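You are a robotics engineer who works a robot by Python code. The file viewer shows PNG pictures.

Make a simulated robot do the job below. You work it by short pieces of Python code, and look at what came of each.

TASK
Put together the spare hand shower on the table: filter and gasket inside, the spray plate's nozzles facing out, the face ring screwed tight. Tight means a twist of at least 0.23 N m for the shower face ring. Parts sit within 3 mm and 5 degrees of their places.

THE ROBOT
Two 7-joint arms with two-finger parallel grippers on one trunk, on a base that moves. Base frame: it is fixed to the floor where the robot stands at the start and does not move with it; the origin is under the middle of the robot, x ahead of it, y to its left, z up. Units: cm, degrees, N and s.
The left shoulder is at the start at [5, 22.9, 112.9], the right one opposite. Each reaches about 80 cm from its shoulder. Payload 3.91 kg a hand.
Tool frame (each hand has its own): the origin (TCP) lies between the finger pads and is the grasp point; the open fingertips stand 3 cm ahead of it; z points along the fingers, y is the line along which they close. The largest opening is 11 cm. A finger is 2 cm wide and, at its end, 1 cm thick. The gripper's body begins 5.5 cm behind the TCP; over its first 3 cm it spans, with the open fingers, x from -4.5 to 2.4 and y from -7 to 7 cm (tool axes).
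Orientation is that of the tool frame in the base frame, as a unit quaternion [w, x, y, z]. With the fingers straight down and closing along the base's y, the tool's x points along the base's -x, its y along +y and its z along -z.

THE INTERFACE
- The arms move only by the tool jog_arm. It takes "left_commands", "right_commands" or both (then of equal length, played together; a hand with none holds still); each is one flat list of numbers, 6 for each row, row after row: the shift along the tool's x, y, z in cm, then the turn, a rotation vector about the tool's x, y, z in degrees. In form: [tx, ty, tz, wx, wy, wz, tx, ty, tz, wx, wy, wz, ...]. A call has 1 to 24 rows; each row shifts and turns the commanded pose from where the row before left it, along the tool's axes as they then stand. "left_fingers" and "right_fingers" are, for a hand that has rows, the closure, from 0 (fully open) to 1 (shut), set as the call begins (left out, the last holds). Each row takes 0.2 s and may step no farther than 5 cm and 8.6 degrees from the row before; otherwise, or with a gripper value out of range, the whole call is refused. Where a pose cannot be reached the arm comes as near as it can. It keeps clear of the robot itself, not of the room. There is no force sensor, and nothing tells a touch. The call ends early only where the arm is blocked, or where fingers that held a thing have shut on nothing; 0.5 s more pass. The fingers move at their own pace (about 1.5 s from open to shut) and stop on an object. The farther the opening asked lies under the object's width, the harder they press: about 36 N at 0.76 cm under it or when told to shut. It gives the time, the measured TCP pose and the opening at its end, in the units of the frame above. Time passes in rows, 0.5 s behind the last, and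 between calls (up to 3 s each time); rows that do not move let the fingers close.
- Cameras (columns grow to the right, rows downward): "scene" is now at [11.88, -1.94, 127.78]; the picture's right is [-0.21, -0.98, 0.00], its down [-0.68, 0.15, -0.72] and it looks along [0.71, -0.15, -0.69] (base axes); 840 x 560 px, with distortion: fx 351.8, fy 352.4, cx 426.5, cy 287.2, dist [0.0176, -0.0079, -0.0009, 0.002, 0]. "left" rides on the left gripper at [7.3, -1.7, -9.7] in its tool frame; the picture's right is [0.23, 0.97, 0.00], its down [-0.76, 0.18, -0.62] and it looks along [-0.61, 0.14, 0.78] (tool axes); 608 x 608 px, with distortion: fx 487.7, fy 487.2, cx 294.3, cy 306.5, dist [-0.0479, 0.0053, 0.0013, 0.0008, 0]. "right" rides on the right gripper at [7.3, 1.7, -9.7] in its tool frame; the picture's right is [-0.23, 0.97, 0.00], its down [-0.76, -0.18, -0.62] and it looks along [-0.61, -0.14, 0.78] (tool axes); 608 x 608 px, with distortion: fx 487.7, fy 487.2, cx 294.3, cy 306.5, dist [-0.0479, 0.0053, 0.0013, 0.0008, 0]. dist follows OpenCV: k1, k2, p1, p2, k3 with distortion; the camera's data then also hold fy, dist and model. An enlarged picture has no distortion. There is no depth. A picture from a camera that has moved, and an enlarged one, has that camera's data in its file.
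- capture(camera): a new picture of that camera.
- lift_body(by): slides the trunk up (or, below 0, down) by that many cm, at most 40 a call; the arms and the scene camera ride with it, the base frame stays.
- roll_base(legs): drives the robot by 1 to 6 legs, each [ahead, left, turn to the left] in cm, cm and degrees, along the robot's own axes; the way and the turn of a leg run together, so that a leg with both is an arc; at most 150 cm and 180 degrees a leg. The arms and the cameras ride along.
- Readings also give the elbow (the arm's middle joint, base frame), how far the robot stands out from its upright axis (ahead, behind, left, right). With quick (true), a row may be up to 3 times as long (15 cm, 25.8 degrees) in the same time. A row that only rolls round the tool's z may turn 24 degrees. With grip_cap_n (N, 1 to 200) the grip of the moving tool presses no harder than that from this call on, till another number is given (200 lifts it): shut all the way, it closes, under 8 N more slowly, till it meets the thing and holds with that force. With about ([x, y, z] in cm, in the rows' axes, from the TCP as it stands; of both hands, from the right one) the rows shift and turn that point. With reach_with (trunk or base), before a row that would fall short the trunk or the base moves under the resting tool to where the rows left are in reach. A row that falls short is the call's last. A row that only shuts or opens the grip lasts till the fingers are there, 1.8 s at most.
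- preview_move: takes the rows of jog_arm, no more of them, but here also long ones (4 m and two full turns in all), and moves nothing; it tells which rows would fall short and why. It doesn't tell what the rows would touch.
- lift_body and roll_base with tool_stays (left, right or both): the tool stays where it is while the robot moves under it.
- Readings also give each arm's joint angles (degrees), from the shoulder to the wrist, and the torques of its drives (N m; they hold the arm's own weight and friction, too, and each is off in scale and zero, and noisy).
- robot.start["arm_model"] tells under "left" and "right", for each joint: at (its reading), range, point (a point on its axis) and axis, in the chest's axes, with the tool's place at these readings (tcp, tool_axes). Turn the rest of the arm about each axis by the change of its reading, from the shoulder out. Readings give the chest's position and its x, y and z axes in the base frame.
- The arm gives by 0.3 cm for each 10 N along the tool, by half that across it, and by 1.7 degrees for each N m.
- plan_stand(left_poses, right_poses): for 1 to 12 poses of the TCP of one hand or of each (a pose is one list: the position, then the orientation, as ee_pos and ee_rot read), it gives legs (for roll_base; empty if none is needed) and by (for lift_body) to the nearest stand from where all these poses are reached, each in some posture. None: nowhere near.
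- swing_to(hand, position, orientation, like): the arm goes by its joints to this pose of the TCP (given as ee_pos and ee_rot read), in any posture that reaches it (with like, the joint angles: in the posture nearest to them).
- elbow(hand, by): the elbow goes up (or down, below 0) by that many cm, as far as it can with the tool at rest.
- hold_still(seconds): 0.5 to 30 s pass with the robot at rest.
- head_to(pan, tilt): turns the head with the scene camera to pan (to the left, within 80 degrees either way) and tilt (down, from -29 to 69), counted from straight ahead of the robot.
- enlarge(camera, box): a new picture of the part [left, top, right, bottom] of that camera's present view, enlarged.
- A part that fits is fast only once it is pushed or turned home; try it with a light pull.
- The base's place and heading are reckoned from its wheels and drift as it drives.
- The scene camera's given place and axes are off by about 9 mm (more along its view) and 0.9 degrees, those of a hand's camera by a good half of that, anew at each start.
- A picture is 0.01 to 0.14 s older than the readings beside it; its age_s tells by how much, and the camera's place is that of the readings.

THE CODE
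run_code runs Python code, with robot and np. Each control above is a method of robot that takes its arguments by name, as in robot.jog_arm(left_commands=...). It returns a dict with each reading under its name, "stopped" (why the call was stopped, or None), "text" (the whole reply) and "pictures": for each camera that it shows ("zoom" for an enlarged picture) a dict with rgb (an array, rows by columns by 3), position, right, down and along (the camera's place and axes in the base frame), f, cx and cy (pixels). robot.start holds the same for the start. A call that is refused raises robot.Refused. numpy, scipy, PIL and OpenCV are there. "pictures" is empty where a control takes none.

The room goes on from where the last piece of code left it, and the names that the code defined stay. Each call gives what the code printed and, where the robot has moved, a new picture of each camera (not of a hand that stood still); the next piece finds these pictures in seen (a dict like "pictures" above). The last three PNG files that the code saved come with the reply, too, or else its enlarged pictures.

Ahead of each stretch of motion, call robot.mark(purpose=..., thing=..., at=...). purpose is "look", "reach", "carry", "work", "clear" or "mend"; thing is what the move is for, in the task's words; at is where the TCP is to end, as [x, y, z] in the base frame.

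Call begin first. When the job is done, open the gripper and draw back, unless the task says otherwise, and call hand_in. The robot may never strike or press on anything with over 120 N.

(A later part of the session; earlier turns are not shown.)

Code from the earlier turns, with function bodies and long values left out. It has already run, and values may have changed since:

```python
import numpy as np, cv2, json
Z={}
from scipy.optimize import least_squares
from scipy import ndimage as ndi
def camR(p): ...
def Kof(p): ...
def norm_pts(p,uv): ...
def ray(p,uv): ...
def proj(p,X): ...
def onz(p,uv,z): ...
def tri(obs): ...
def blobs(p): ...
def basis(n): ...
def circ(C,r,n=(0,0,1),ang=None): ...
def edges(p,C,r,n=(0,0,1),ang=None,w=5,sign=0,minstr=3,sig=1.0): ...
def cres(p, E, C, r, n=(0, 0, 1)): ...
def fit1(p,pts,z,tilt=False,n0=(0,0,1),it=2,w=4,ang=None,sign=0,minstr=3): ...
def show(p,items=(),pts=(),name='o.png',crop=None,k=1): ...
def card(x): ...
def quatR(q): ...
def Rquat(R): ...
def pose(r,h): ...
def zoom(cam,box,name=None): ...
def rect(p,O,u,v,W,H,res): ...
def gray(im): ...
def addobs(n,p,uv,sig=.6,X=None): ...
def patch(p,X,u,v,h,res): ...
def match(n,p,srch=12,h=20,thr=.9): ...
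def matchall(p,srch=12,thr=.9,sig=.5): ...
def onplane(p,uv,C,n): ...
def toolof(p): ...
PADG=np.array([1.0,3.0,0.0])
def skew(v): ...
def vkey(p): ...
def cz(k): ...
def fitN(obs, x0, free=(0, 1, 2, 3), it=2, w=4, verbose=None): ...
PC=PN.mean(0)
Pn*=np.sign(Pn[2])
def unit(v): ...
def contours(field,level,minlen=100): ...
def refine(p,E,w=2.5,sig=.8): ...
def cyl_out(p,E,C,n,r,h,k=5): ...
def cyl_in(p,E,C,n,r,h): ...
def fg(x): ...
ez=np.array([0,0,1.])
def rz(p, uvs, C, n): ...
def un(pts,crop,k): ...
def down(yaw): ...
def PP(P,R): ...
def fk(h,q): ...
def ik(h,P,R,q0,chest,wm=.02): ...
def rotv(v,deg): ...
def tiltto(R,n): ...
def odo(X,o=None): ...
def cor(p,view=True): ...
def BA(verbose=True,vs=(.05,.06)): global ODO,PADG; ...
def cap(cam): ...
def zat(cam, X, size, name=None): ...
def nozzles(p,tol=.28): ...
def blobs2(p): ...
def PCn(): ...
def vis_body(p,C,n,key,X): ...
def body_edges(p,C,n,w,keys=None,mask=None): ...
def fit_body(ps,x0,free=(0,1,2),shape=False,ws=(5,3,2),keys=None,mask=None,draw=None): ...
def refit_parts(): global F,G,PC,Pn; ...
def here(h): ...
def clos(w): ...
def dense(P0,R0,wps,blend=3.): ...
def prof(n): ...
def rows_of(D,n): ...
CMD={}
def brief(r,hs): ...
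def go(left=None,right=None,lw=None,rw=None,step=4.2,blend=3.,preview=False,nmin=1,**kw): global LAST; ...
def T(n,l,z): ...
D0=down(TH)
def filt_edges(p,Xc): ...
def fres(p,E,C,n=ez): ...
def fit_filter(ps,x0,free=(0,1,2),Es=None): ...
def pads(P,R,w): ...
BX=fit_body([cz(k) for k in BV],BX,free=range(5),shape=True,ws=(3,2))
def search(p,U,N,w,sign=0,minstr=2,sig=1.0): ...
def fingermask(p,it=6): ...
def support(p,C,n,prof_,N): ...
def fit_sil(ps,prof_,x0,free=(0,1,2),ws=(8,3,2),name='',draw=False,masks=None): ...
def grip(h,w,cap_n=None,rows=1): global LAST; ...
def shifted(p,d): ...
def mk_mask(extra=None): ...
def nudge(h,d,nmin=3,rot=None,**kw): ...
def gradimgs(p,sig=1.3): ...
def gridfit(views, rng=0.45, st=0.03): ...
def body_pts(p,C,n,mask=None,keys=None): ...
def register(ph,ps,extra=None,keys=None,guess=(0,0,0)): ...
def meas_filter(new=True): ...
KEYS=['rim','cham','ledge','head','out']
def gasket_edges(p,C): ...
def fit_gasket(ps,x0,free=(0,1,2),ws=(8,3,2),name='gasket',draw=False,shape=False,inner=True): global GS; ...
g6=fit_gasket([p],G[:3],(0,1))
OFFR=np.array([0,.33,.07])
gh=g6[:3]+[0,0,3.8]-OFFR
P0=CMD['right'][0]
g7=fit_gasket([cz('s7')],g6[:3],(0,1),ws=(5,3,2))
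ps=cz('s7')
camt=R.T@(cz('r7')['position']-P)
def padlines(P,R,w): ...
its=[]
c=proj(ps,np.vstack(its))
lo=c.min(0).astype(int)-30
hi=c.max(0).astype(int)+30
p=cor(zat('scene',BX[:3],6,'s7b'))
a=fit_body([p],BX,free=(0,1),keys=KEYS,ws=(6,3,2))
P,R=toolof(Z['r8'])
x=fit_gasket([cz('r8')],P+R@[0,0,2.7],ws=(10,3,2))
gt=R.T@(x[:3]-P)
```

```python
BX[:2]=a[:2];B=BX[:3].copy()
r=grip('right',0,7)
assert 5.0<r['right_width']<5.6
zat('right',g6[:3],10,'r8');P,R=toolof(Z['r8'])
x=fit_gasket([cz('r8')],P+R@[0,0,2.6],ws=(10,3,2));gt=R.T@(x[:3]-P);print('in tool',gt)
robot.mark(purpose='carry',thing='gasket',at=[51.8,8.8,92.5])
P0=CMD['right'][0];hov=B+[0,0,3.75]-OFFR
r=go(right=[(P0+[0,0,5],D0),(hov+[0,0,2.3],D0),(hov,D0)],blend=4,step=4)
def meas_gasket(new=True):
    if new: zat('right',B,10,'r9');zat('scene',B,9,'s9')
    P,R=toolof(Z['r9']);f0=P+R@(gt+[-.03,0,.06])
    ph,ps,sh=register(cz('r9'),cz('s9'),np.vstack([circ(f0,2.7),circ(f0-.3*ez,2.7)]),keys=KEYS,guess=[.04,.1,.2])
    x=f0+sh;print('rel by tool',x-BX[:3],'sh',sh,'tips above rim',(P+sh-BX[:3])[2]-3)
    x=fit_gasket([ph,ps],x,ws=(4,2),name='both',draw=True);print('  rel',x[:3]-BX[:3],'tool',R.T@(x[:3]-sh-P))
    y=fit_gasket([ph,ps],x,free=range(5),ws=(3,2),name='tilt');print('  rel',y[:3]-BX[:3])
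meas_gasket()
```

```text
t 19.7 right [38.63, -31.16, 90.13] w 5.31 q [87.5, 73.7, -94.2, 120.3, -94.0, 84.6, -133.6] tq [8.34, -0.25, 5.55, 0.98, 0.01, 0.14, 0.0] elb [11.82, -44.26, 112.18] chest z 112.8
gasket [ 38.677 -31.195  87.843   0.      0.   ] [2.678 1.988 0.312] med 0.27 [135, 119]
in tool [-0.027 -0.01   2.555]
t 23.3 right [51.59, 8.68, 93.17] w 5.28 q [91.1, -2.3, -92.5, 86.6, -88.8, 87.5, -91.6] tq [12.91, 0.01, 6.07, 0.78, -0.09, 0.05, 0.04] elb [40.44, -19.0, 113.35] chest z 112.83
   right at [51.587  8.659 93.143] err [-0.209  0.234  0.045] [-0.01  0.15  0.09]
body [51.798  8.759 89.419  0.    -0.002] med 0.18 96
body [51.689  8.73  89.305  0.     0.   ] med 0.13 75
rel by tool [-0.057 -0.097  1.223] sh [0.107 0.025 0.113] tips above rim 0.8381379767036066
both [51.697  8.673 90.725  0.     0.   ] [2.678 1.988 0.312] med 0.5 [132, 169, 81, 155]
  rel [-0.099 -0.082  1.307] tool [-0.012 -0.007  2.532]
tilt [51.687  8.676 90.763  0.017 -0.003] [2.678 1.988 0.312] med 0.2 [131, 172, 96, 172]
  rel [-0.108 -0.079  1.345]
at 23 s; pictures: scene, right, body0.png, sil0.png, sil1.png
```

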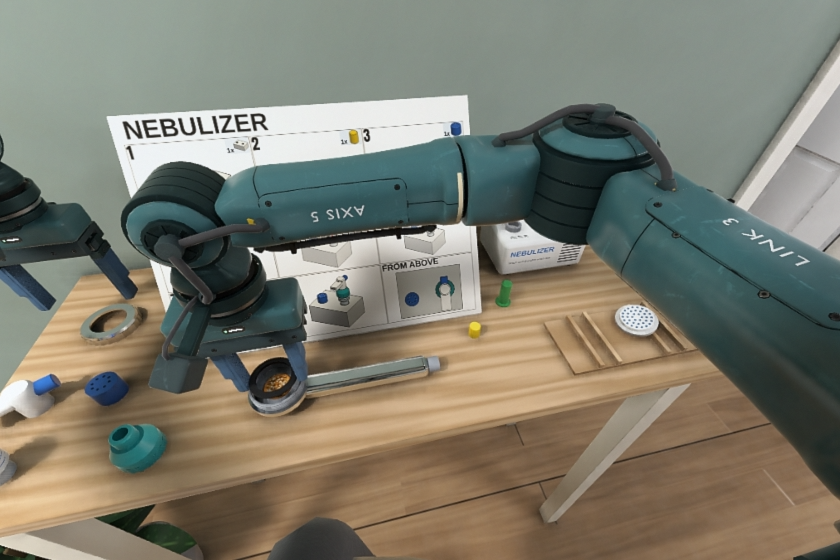

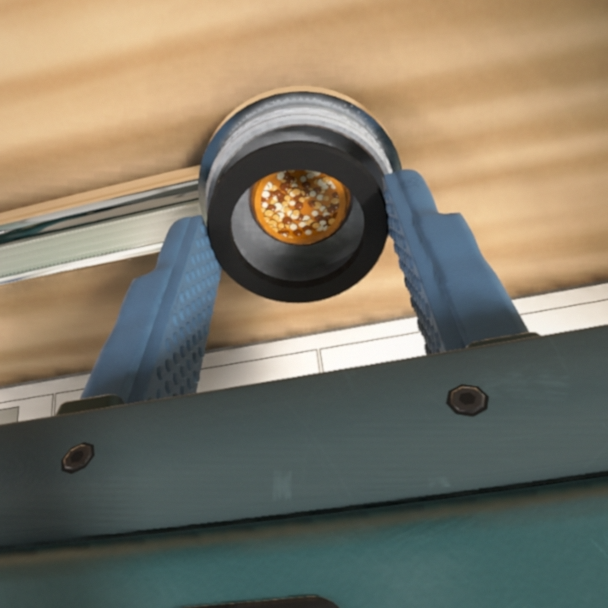

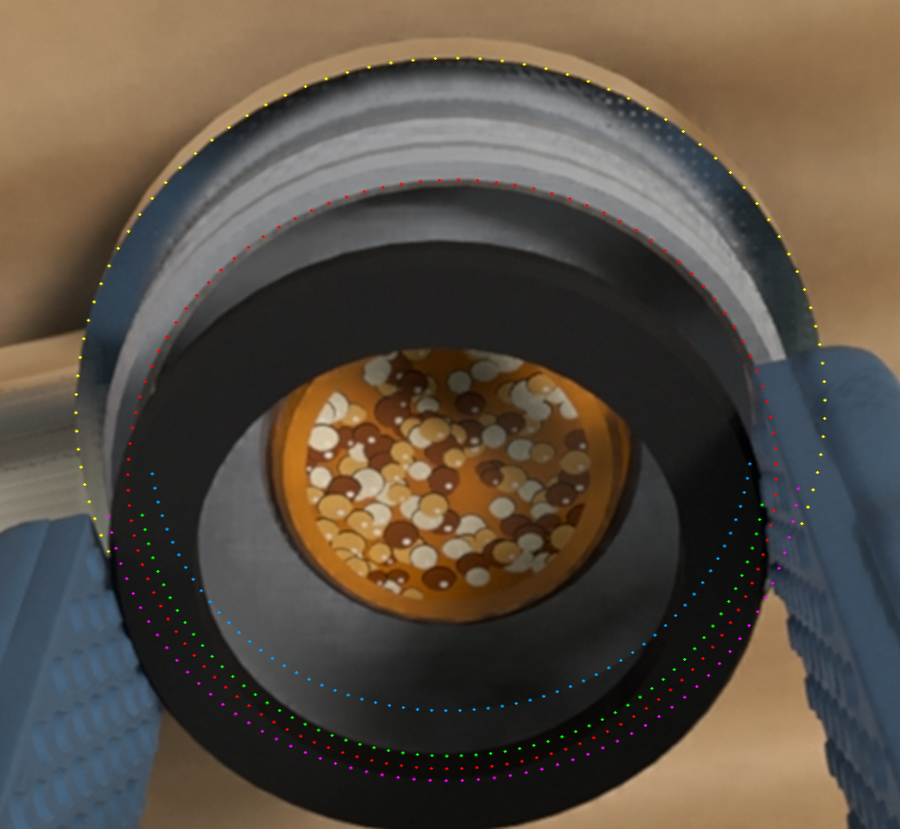

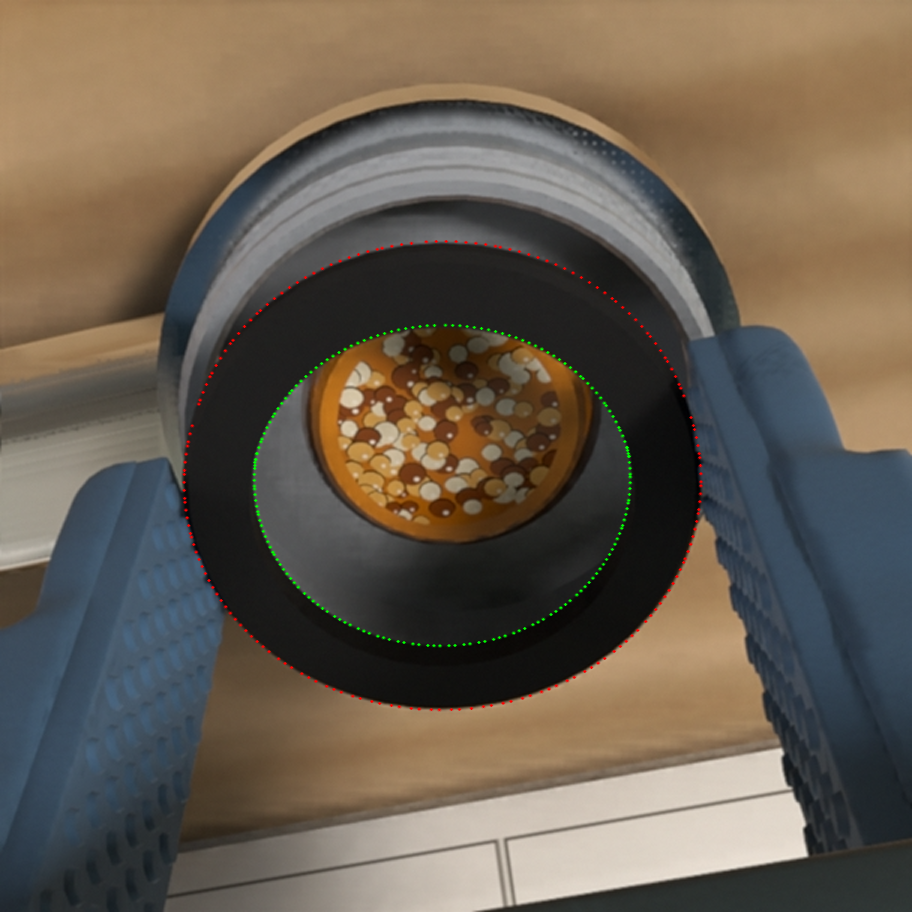

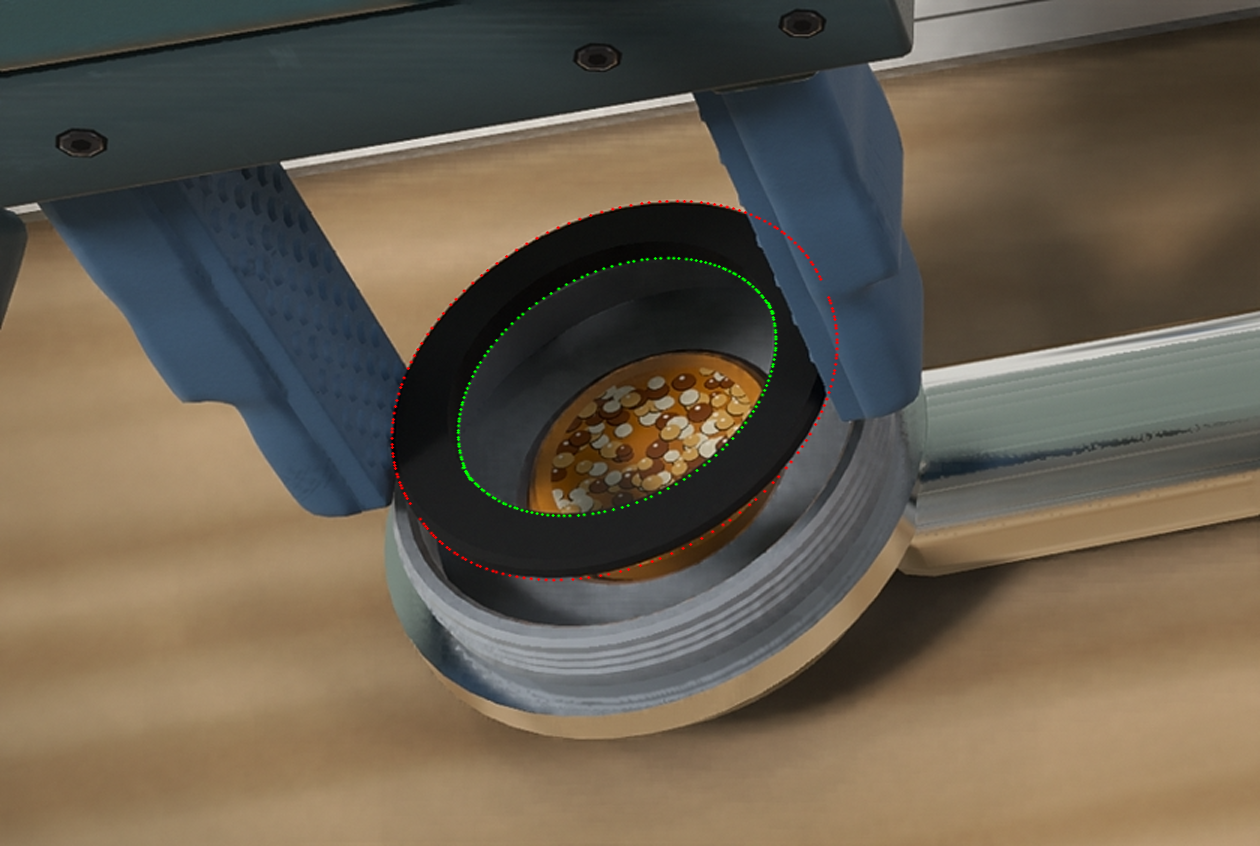

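```python
nudge('right',[.10,.08,-.72])
gt=np.array([0.03,-.007,2.45])
meas_gasket()
```

```text
t 24.2 right [51.84, 8.65, 92.32] w 5.28 q [90.4, -2.5, -93.2, 86.1, -89.4, 86.9, -92.0] tq [12.8, -0.83, 6.07, 0.35, -0.06, 0.06, -0.01] elb [40.77, -19.54, 112.91] chest z 112.83
   right at [51.887  8.627 92.397] err [-0.009  0.122  0.019] [-0.01  0.12  0.16]
body [51.791  8.779 89.419  0.    -0.002] med 0.14 93
body [51.806  8.663 89.282  0.     0.   ] med 0.1 70
rel by tool [ 0.073 -0.043  0.605] sh [-0.01   0.093  0.137] tips above rim 0.11546065928870064
both [51.893  8.702 89.982  0.     0.   ] [2.678 1.988 0.312] med 0.53 [102, 163, 83, 157]
  rel [ 0.097 -0.053  0.564] tool [-0.026 -0.01   2.552]
tilt [51.881  8.705 90.015  0.015 -0.002] [2.678 1.988 0.312] med 0.22 [102, 164, 83, 161]
  rel [ 0.085 -0.05   0.596]
at 24 s; pictures: scene, right, body0.png, sil0.png, sil1.png
```

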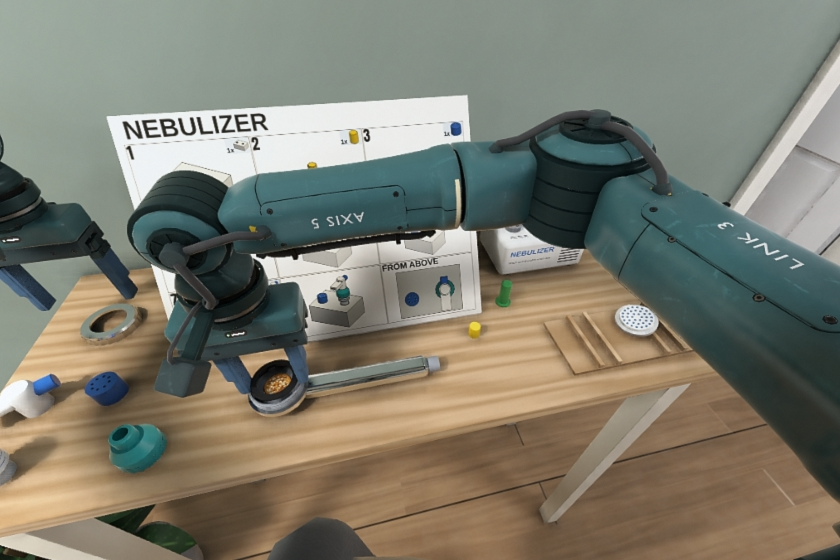

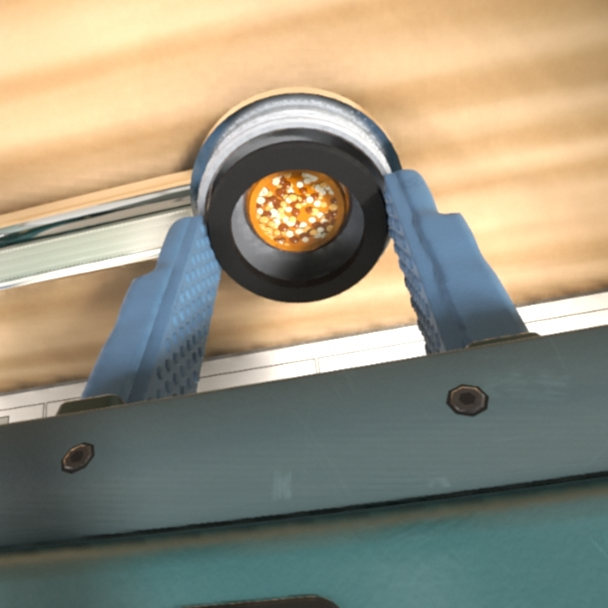

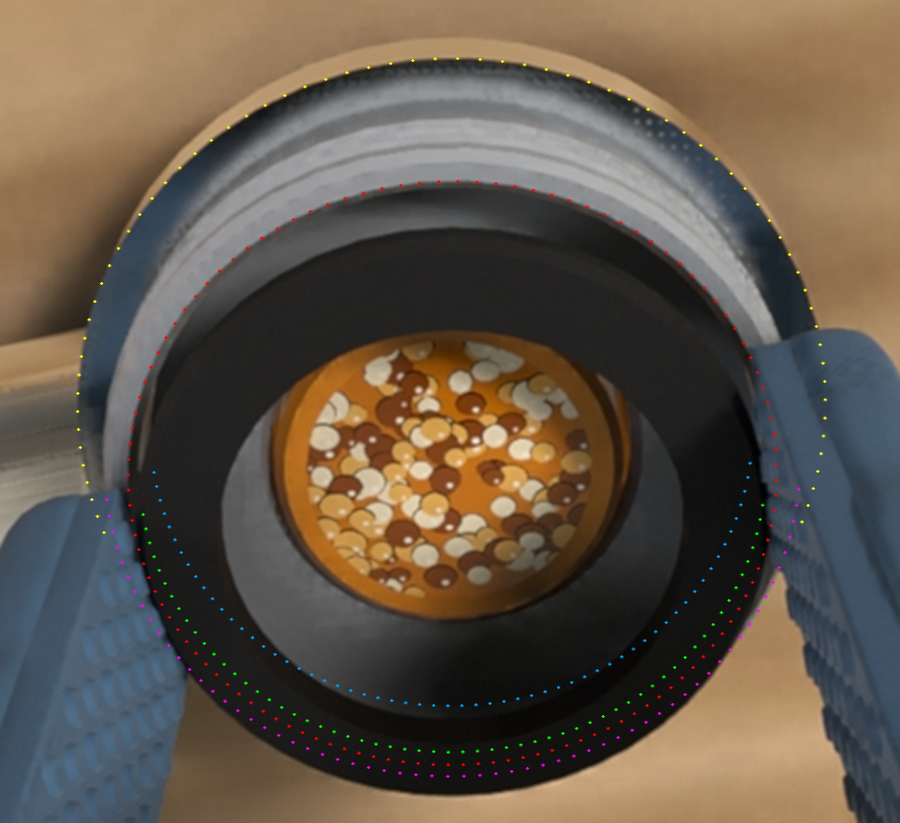

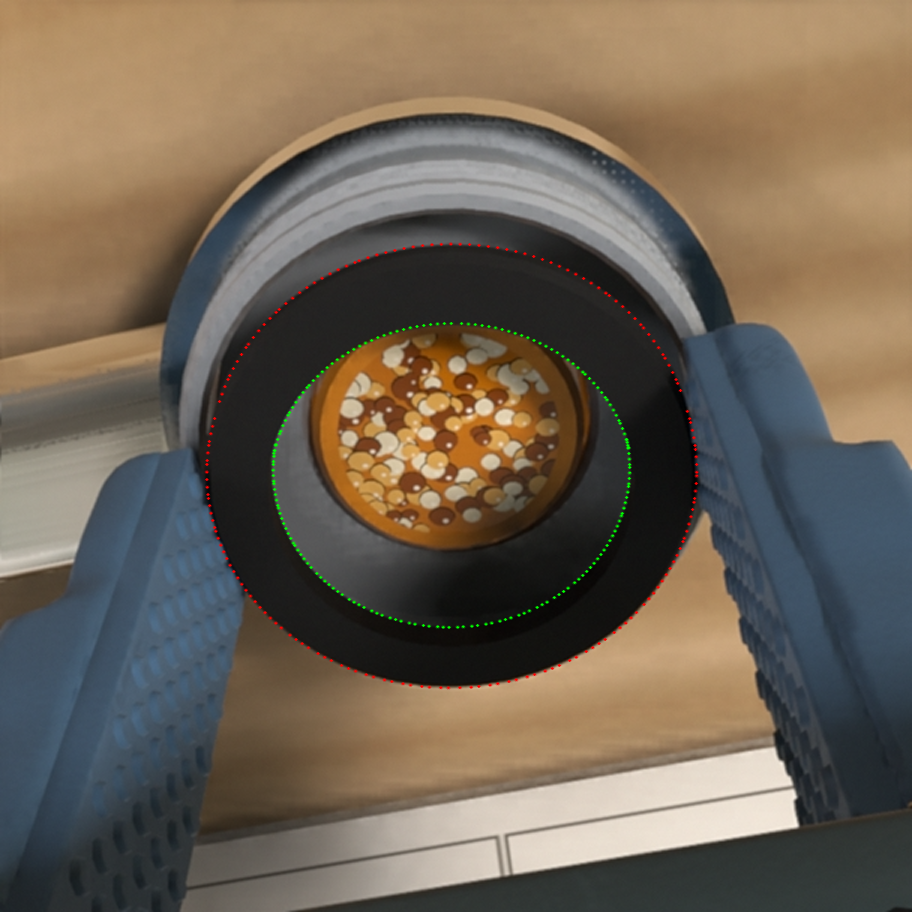

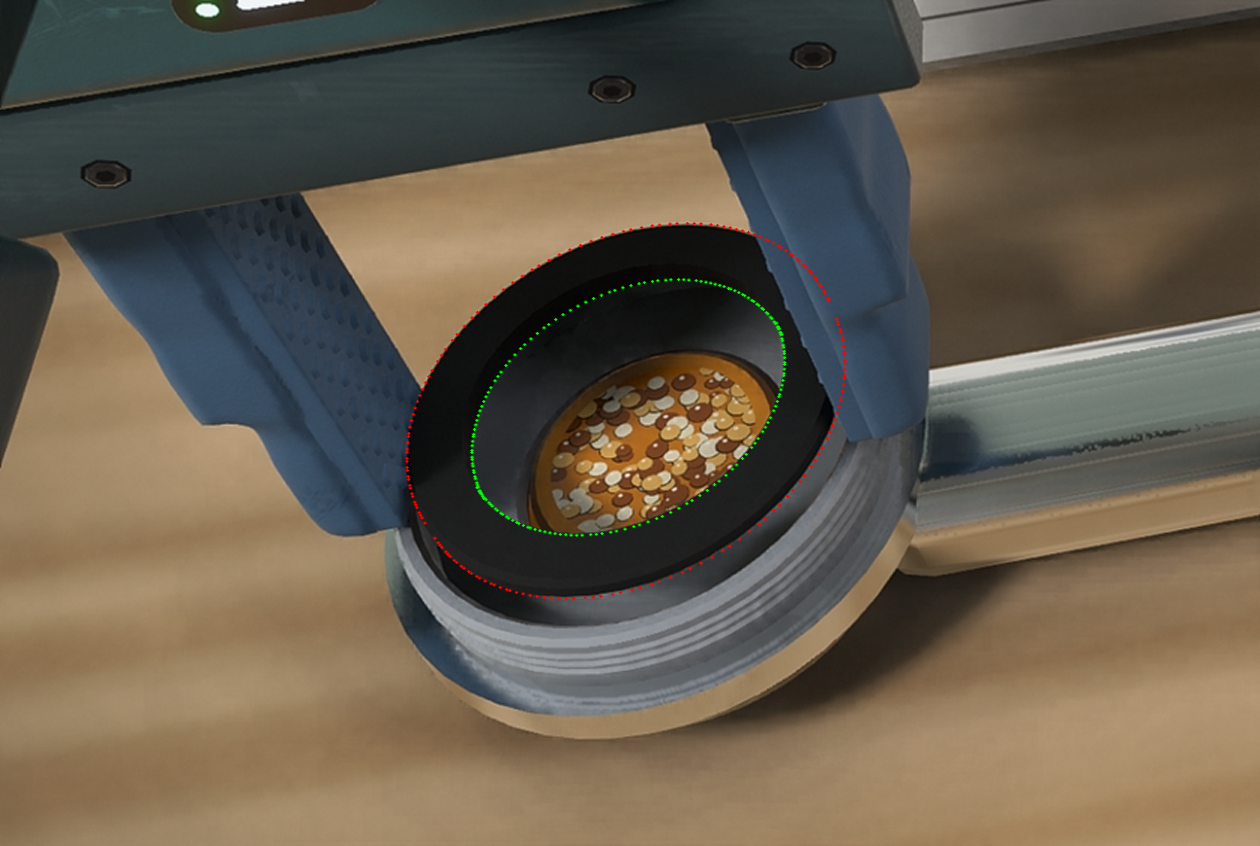

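```python
nudge('right',[-.08,.05,0],nmin=2)
meas_gasket()
```

```text
t 24.8 right [51.6, 8.73, 92.42] w 5.28 q [90.4, -2.5, -93.1, 86.2, -89.4, 86.9, -91.7] tq [13.02, -0.88, 6.05, 0.79, -0.05, 0.1, 0.04] elb [40.77, -19.54, 112.91] chest z 112.83
   right at [51.808  8.569 92.321] err [-0.008  0.014 -0.058] [-0.01  0.08  0.09]
body [51.791  8.776 89.419  0.    -0.002] med 0.13 72
body [51.813  8.557 89.211  0.     0.   ] med 0.11 66
rel by tool [-0.01   0.005  0.6  ] sh [-0.017  0.198  0.208] tips above rim 0.10999252798571035
both [51.808  8.752 89.98   0.     0.   ] [2.678 1.988 0.312] med 0.46 [103, 154, 79, 141]
  rel [ 0.012 -0.004  0.562] tool [-0.024 -0.009  2.548]
tilt [51.797  8.754 90.014  0.015 -0.002] [2.678 1.988 0.312] med 0.21 [102, 157, 81, 156]
  rel [ 0.001 -0.001  0.596]
at 25 s; pictures: scene, body0.png, sil0.png, sil1.png
```

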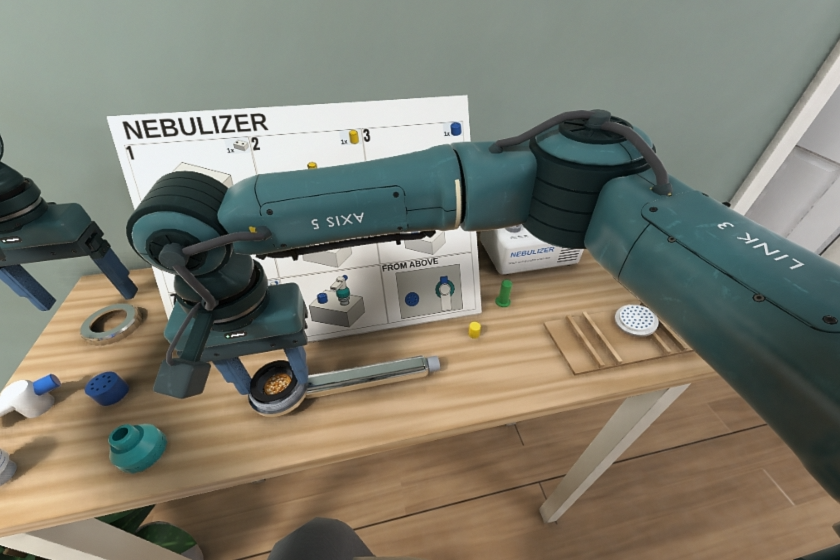

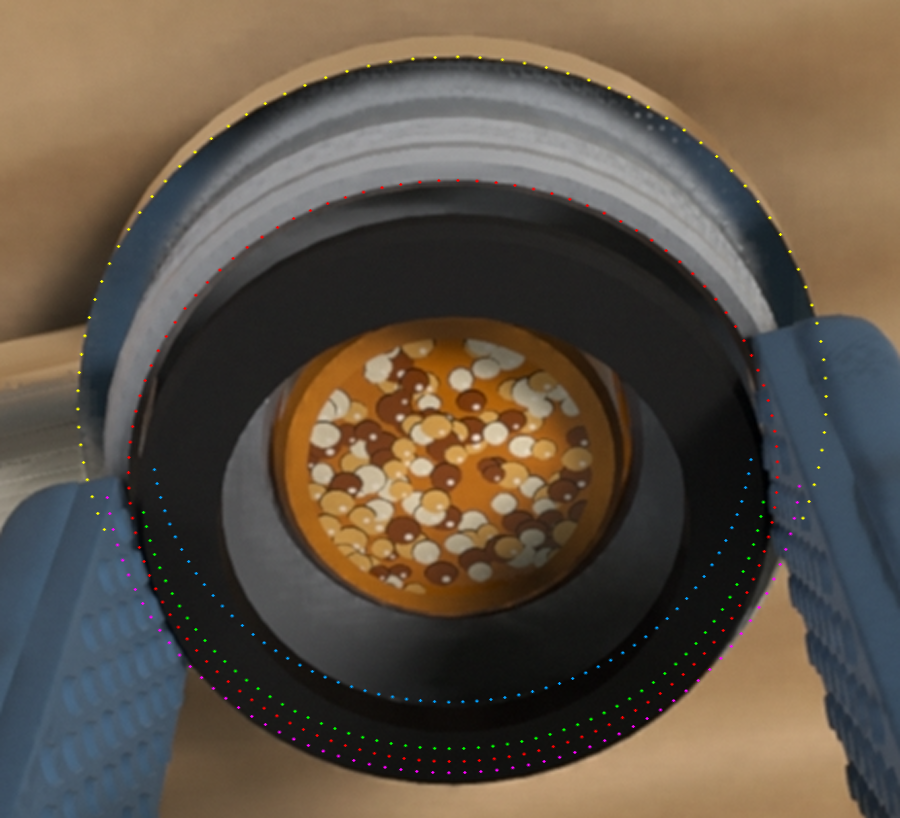

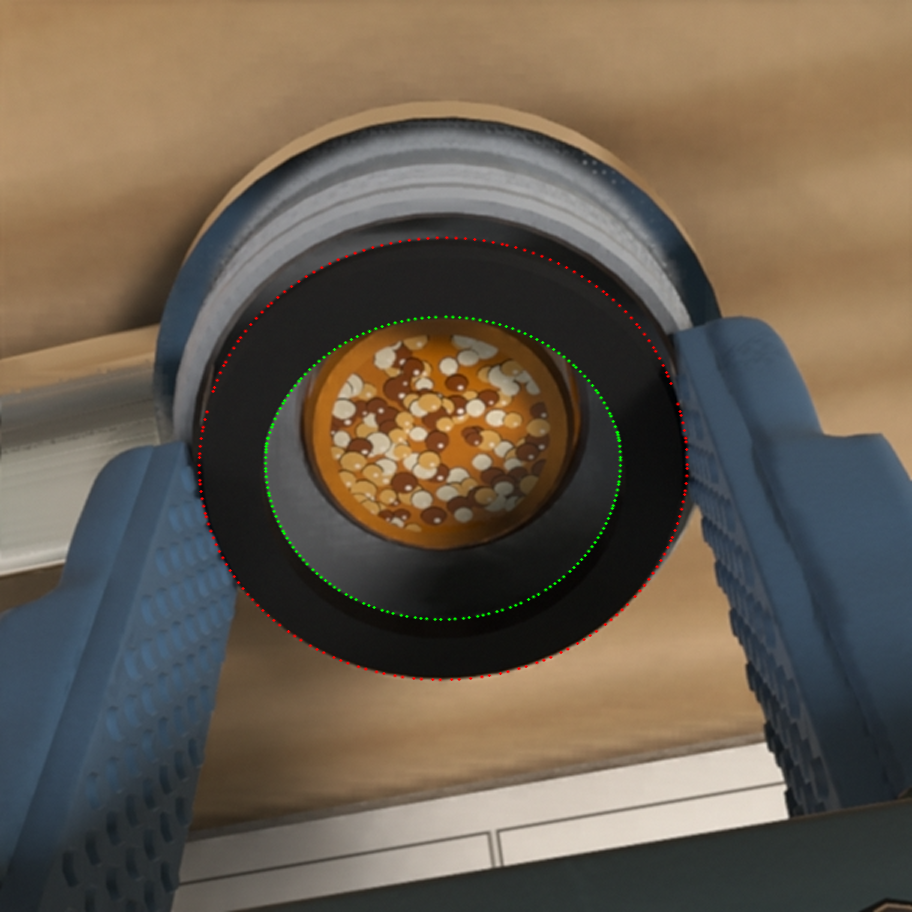

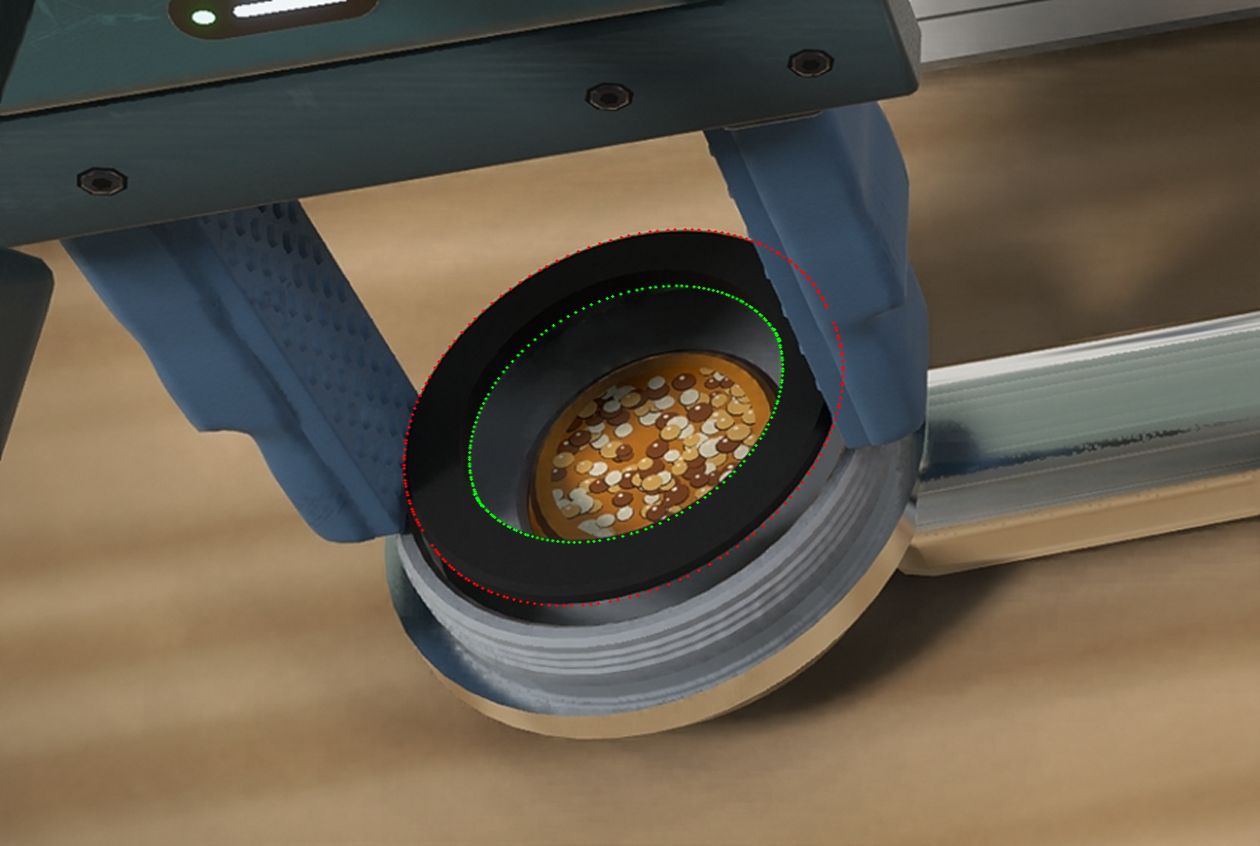

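```python
robot.mark(purpose='clear',thing='gasket',at=[51.8,8.8,96])
r=grip('right',6.0)
zat('right',B,10,'r10');zat('scene',B,9,'s10');print(CMD['right'][0]);CB=CMD['right'][0].copy()
zat('scene',PC,7,'s10p');
```

```text
t 25.4 right [51.59, 8.74, 92.42] w 6.02 q [90.4, -2.5, -93.2, 86.3, -89.5, 86.9, -91.7] tq [13.1, -0.53, 6.14, 0.53, -0.01, 0.13, 0.0] elb [40.77, -19.54, 112.91] chest z 112.83
[51.816  8.555 92.379]
at 25 s; pictures: scene, right, 166_zoom.png, 168_zoom.png, 170_zoom.png
```

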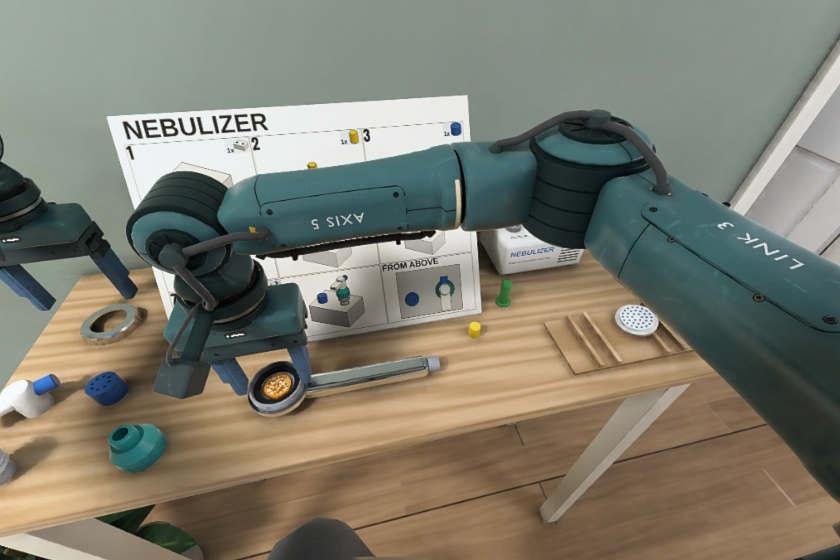

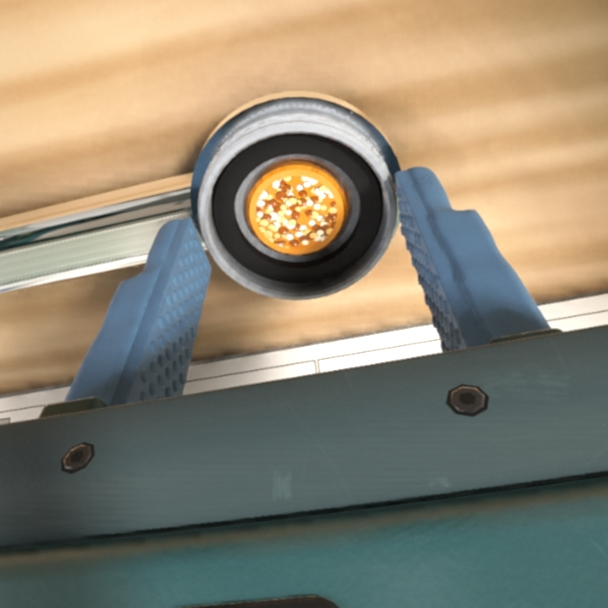

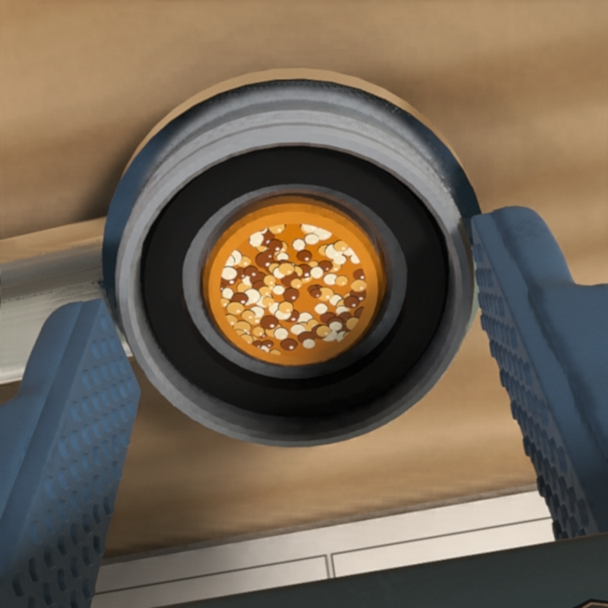

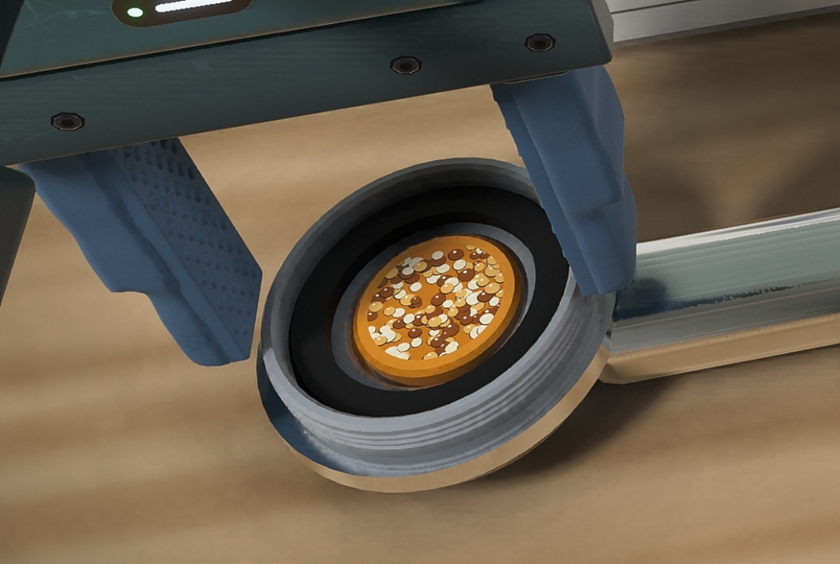

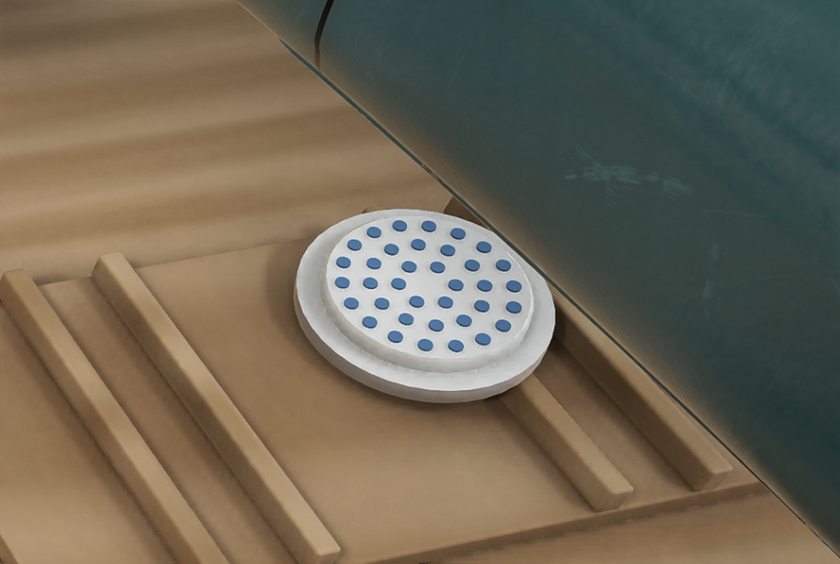

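```python
def plate_blobs(p):
    im=ndi.gaussian_filter(p['rgb'].astype(float),(.7,.7,0));m=(im[...,2]-im[...,0]>.27*im[...,2])
    n,lab,stt,cen=cv2.connectedComponentsWithStats(m.astype(np.uint8));out=[]
    for i in range(1,n):
        x,y,w,h,a=stt[i]
        if 25<a<900 and a>.62*w*h and .45<w/h<2.2:
            sub=im[max(y-4,0):y+h+4,max(x-4,0):x+w+4]
            if np.percentile(sub[...,0],75)>1.5*im[int(cen[i,1]),int(cen[i,0]),0]: out.append((*cen[i],a))
    out=np.array(out);md=np.median(out[:,2]);return out[(out[:,2]>.6*md)&(out[:,2]<1.6*md),:2]
def fit_plate(ps,C,n,free=range(5),name='plate'):
    x=np.r_[C,n[0]/n[2],n[1]/n[2]];free=list(free);Bl=[plate_blobs(p) for p in ps];RR=[]
    for i,p in enumerate(ps):
        Q=onplane(p,Bl[i],C,n);ok=np.linalg.norm(Q-C,axis=1)<2.8;Q=Q[ok];Bl[i]=Bl[i][ok];a,b,_=basis(n);best=None
        for u in np.arange(-.8,.81,.04):
            for v in np.arange(-.8,.81,.04):
                d=np.linalg.norm(Q-(C+u*a+v*b),axis=1);k=np.clip(np.rint(d/.6),1,3);e=np.abs(d-.6*k).sum()
                if best is None or e<best[0]: best=(e,k*.6)
        RR.append(best[1])
    def f(y):
        v=x.copy();v[free]=y;return np.concatenate([cres(p,E,v[:3],rr,[v[3],v[4],1]) for p,E,rr in zip(ps,Bl,RR)])
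    s=least_squares(f,x[free],loss='soft_l1',f_scale=.3);x[free]=s.x;nn=unit([x[3],x[4],1]);print(name,x[:3],nn,'med',np.median(abs(s.fun)).round(2),[len(b) for b in Bl]);return x[:3],nn
ph,ps,sh=register(cz('r10'),cz('s10'),keys=['rim','cham','head','out'],guess=[0,.15,.2])
y=fit_gasket([ph,ps],BX[:3]-[0,0,.6],free=range(5),ws=(3,2),name='gasket');print('gasket rel',y[:3]-BX[:3])
fit_plate([cz('s_plate'),cz('r_plate'),cz('s2_plate'),cz('r2_plate')],PC,Pn)
C1,n1=fit_plate([cz('s10p')],PC,Pn,(0,1,3,4))
RP=tiltto(D0,n1);OFFP=np.array([.19,.23,.18]);ph_=C1+n1*3.8-OFFP
robot.mark(purpose='reach',thing='spray plate',at=[round(float(v),1) for v in C1+n1*2.6])
Rw=[(CB+[0,0,3.5],D0),(ph_+n1*3.5,RP),(ph_,RP)]
pv=go(right=Rw,blend=5,step=4.4,preview=True)
assert 'every row' in pv['text']
r=go(right=Rw,rw=5.3,blend=5,step=4.4)
zat('right',C1,9,'r11');zat('scene',C1,9,'s11');P,R=toolof(Z['r11'])
C2,n2=fit_plate([cz('r11')],C1-OFFP,n1);print('in tool',R.T@(C2-P),R.T@n2)
```

```text
body [51.792  8.777 89.419  0.    -0.002] med 0.16 213
body [51.82   8.552 89.213  0.     0.   ] med 0.16 221
gasket [51.789  8.761 88.88   0.013 -0.002] [2.678 1.988 0.312] med 0.24 [70, 180, 109, 178]
gasket rel [-0.007  0.006 -0.538]
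plate [ 38.558 -38.785  88.304] [0.066 0.226 0.972] med 0.07 [36, 36, 36, 32]
plate [ 38.546 -38.749  88.333] [0.068 0.223 0.972] med 0.07 [36]
17 rows every row is in reach
t 29.2 right [38.66, -38.05, 91.81] w 5.4 q [94.9, 73.2, -100.5, 114.5, -101.1, 93.1, -139.0] tq [8.64, -1.74, 5.79, 0.38, -0.19, 0.25, -0.04] elb [11.75, -44.23, 113.33] chest z 112.78
   right at [ 38.669 -38.129  91.833] err [ 0.056  0.002 -0.016] [0.16 0.21 0.08]
plate [ 38.307 -38.951  88.291] [0.066 0.228 0.971] med 0.05 [36]
in tool [ 0.094 -0.046  3.652] [ 0.006  0.006 -1.   ]
at 29 s; pictures: scene, right, body0.png
```

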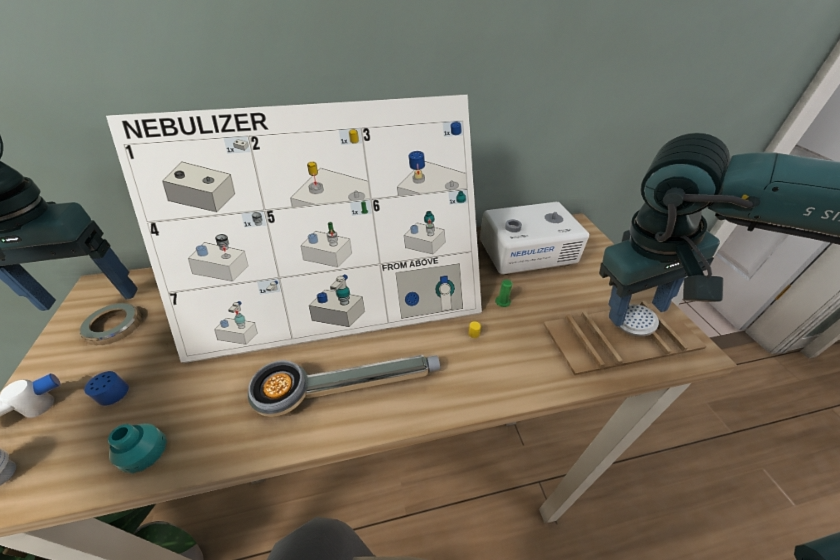

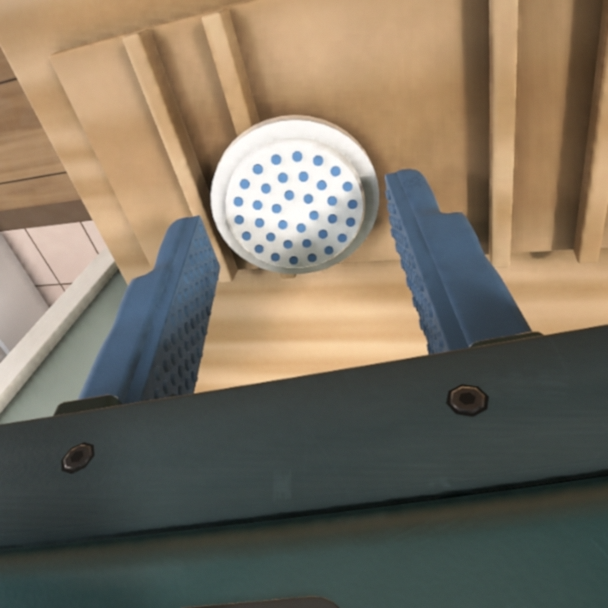

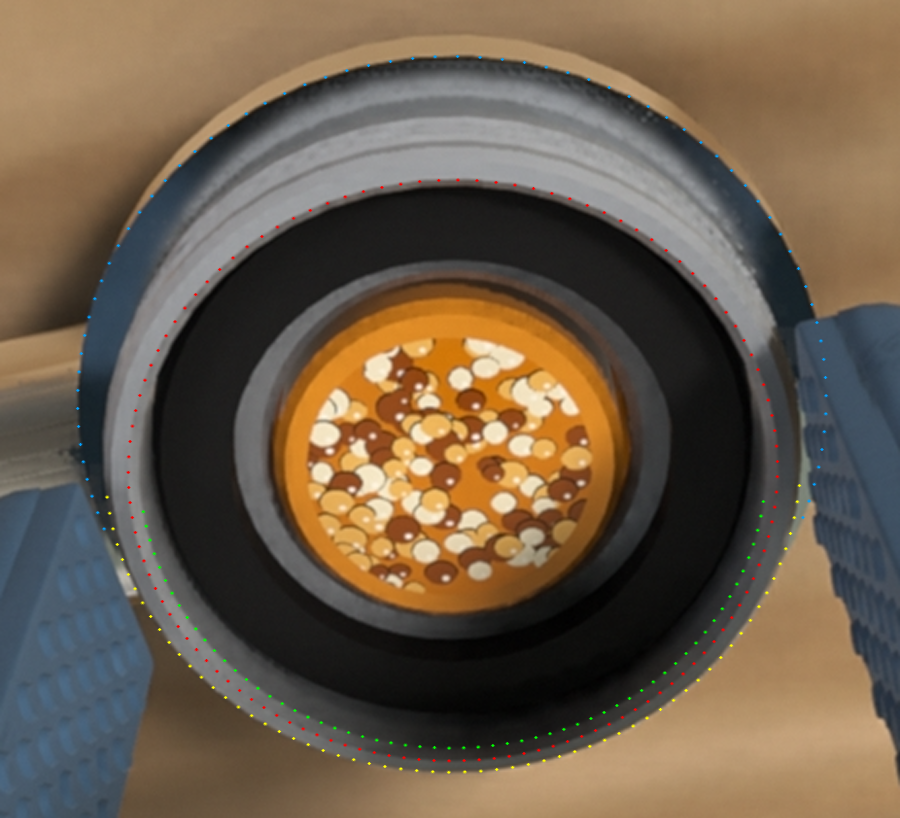

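```python
ps=cz('s11');C3,n3=fit_plate([ps],C1,n1,(0,1));pt=R.T@(C2-P);camt=R.T@(cz('r11')['position']-P);its=[]
for k in (1,1.015):
    g_=camt+(pt-camt)*k;its.append(padlines(C3-R@g_,R,5.35));print(g_)
c=proj(ps,np.vstack(its+[circ(C3-n3,2.8,n3)]));lo=c.min(0).astype(int)-30;hi=c.max(0).astype(int)+30
show(ps,its,name='a.png',crop=[*lo,*hi],k=3)
ph=shifted(cz('r11'),C1-C2);p10=cz('s10p');Cq,nq=fit_plate([cz('s_plate')],C1,n1,(0,1));pq=shifted(cz('s_plate'),C1-Cq)
def nearang(p,C,n,half=70):
    a,b,_=basis(n);d=p['position']-C;t=np.degrees(np.arctan2(d@b,d@a));return np.arange(t-half,t+half,2.)
def fit_rz(ps,C,n,r,dz,half=70,ws=(4,2,2)):
    x=np.array([r,dz])
    for w in ws:
        Es=[edges(p,C+n*x[1],x[0],n,nearang(p,C,n,half),w=w,minstr=1) for p in ps]
        s=least_squares(lambda y:np.concatenate([cres(p,E,C+n*y[1],y[0],n) for p,E in zip(ps,Es) if len(E)]),x,loss='cauchy',f_scale=.6);x=s.x
    print(x,np.median(abs(s.fun)).round(2),[len(E) for E in Es]);return x
PP_=[fit_rz([ph,p10,pq],C1,n2,*a) for a in ((2.12,-.06,180),(2.2,-.46,70),(2.69,-.48,180),(2.69,-.95,70))]
show(ph,[circ(C1+n2*dz,r,n2,np.arange(0,360,6.)) for r,dz in PP_],name='b.png',crop=[110,110,500,500],k=2.4)
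```

```text
plate [ 38.53  -38.765  88.333] [0.068 0.223 0.972] med 0.07 [31]
[ 0.094 -0.046  3.652]
[-0.012 -0.069  3.859]
plate [ 38.538 -38.757  88.333] [0.068 0.223 0.972] med 0.09 [36]
[ 2.115 -0.046] 0.17 [101, 144, 127]
[ 2.199 -0.492] 0.17 [49, 65, 67]
[ 2.698 -0.487] 0.16 [175, 172, 177]
[ 2.699 -0.976] 0.11 [69, 70, 70]
at 29 s; pictures: a.png, b.png
```

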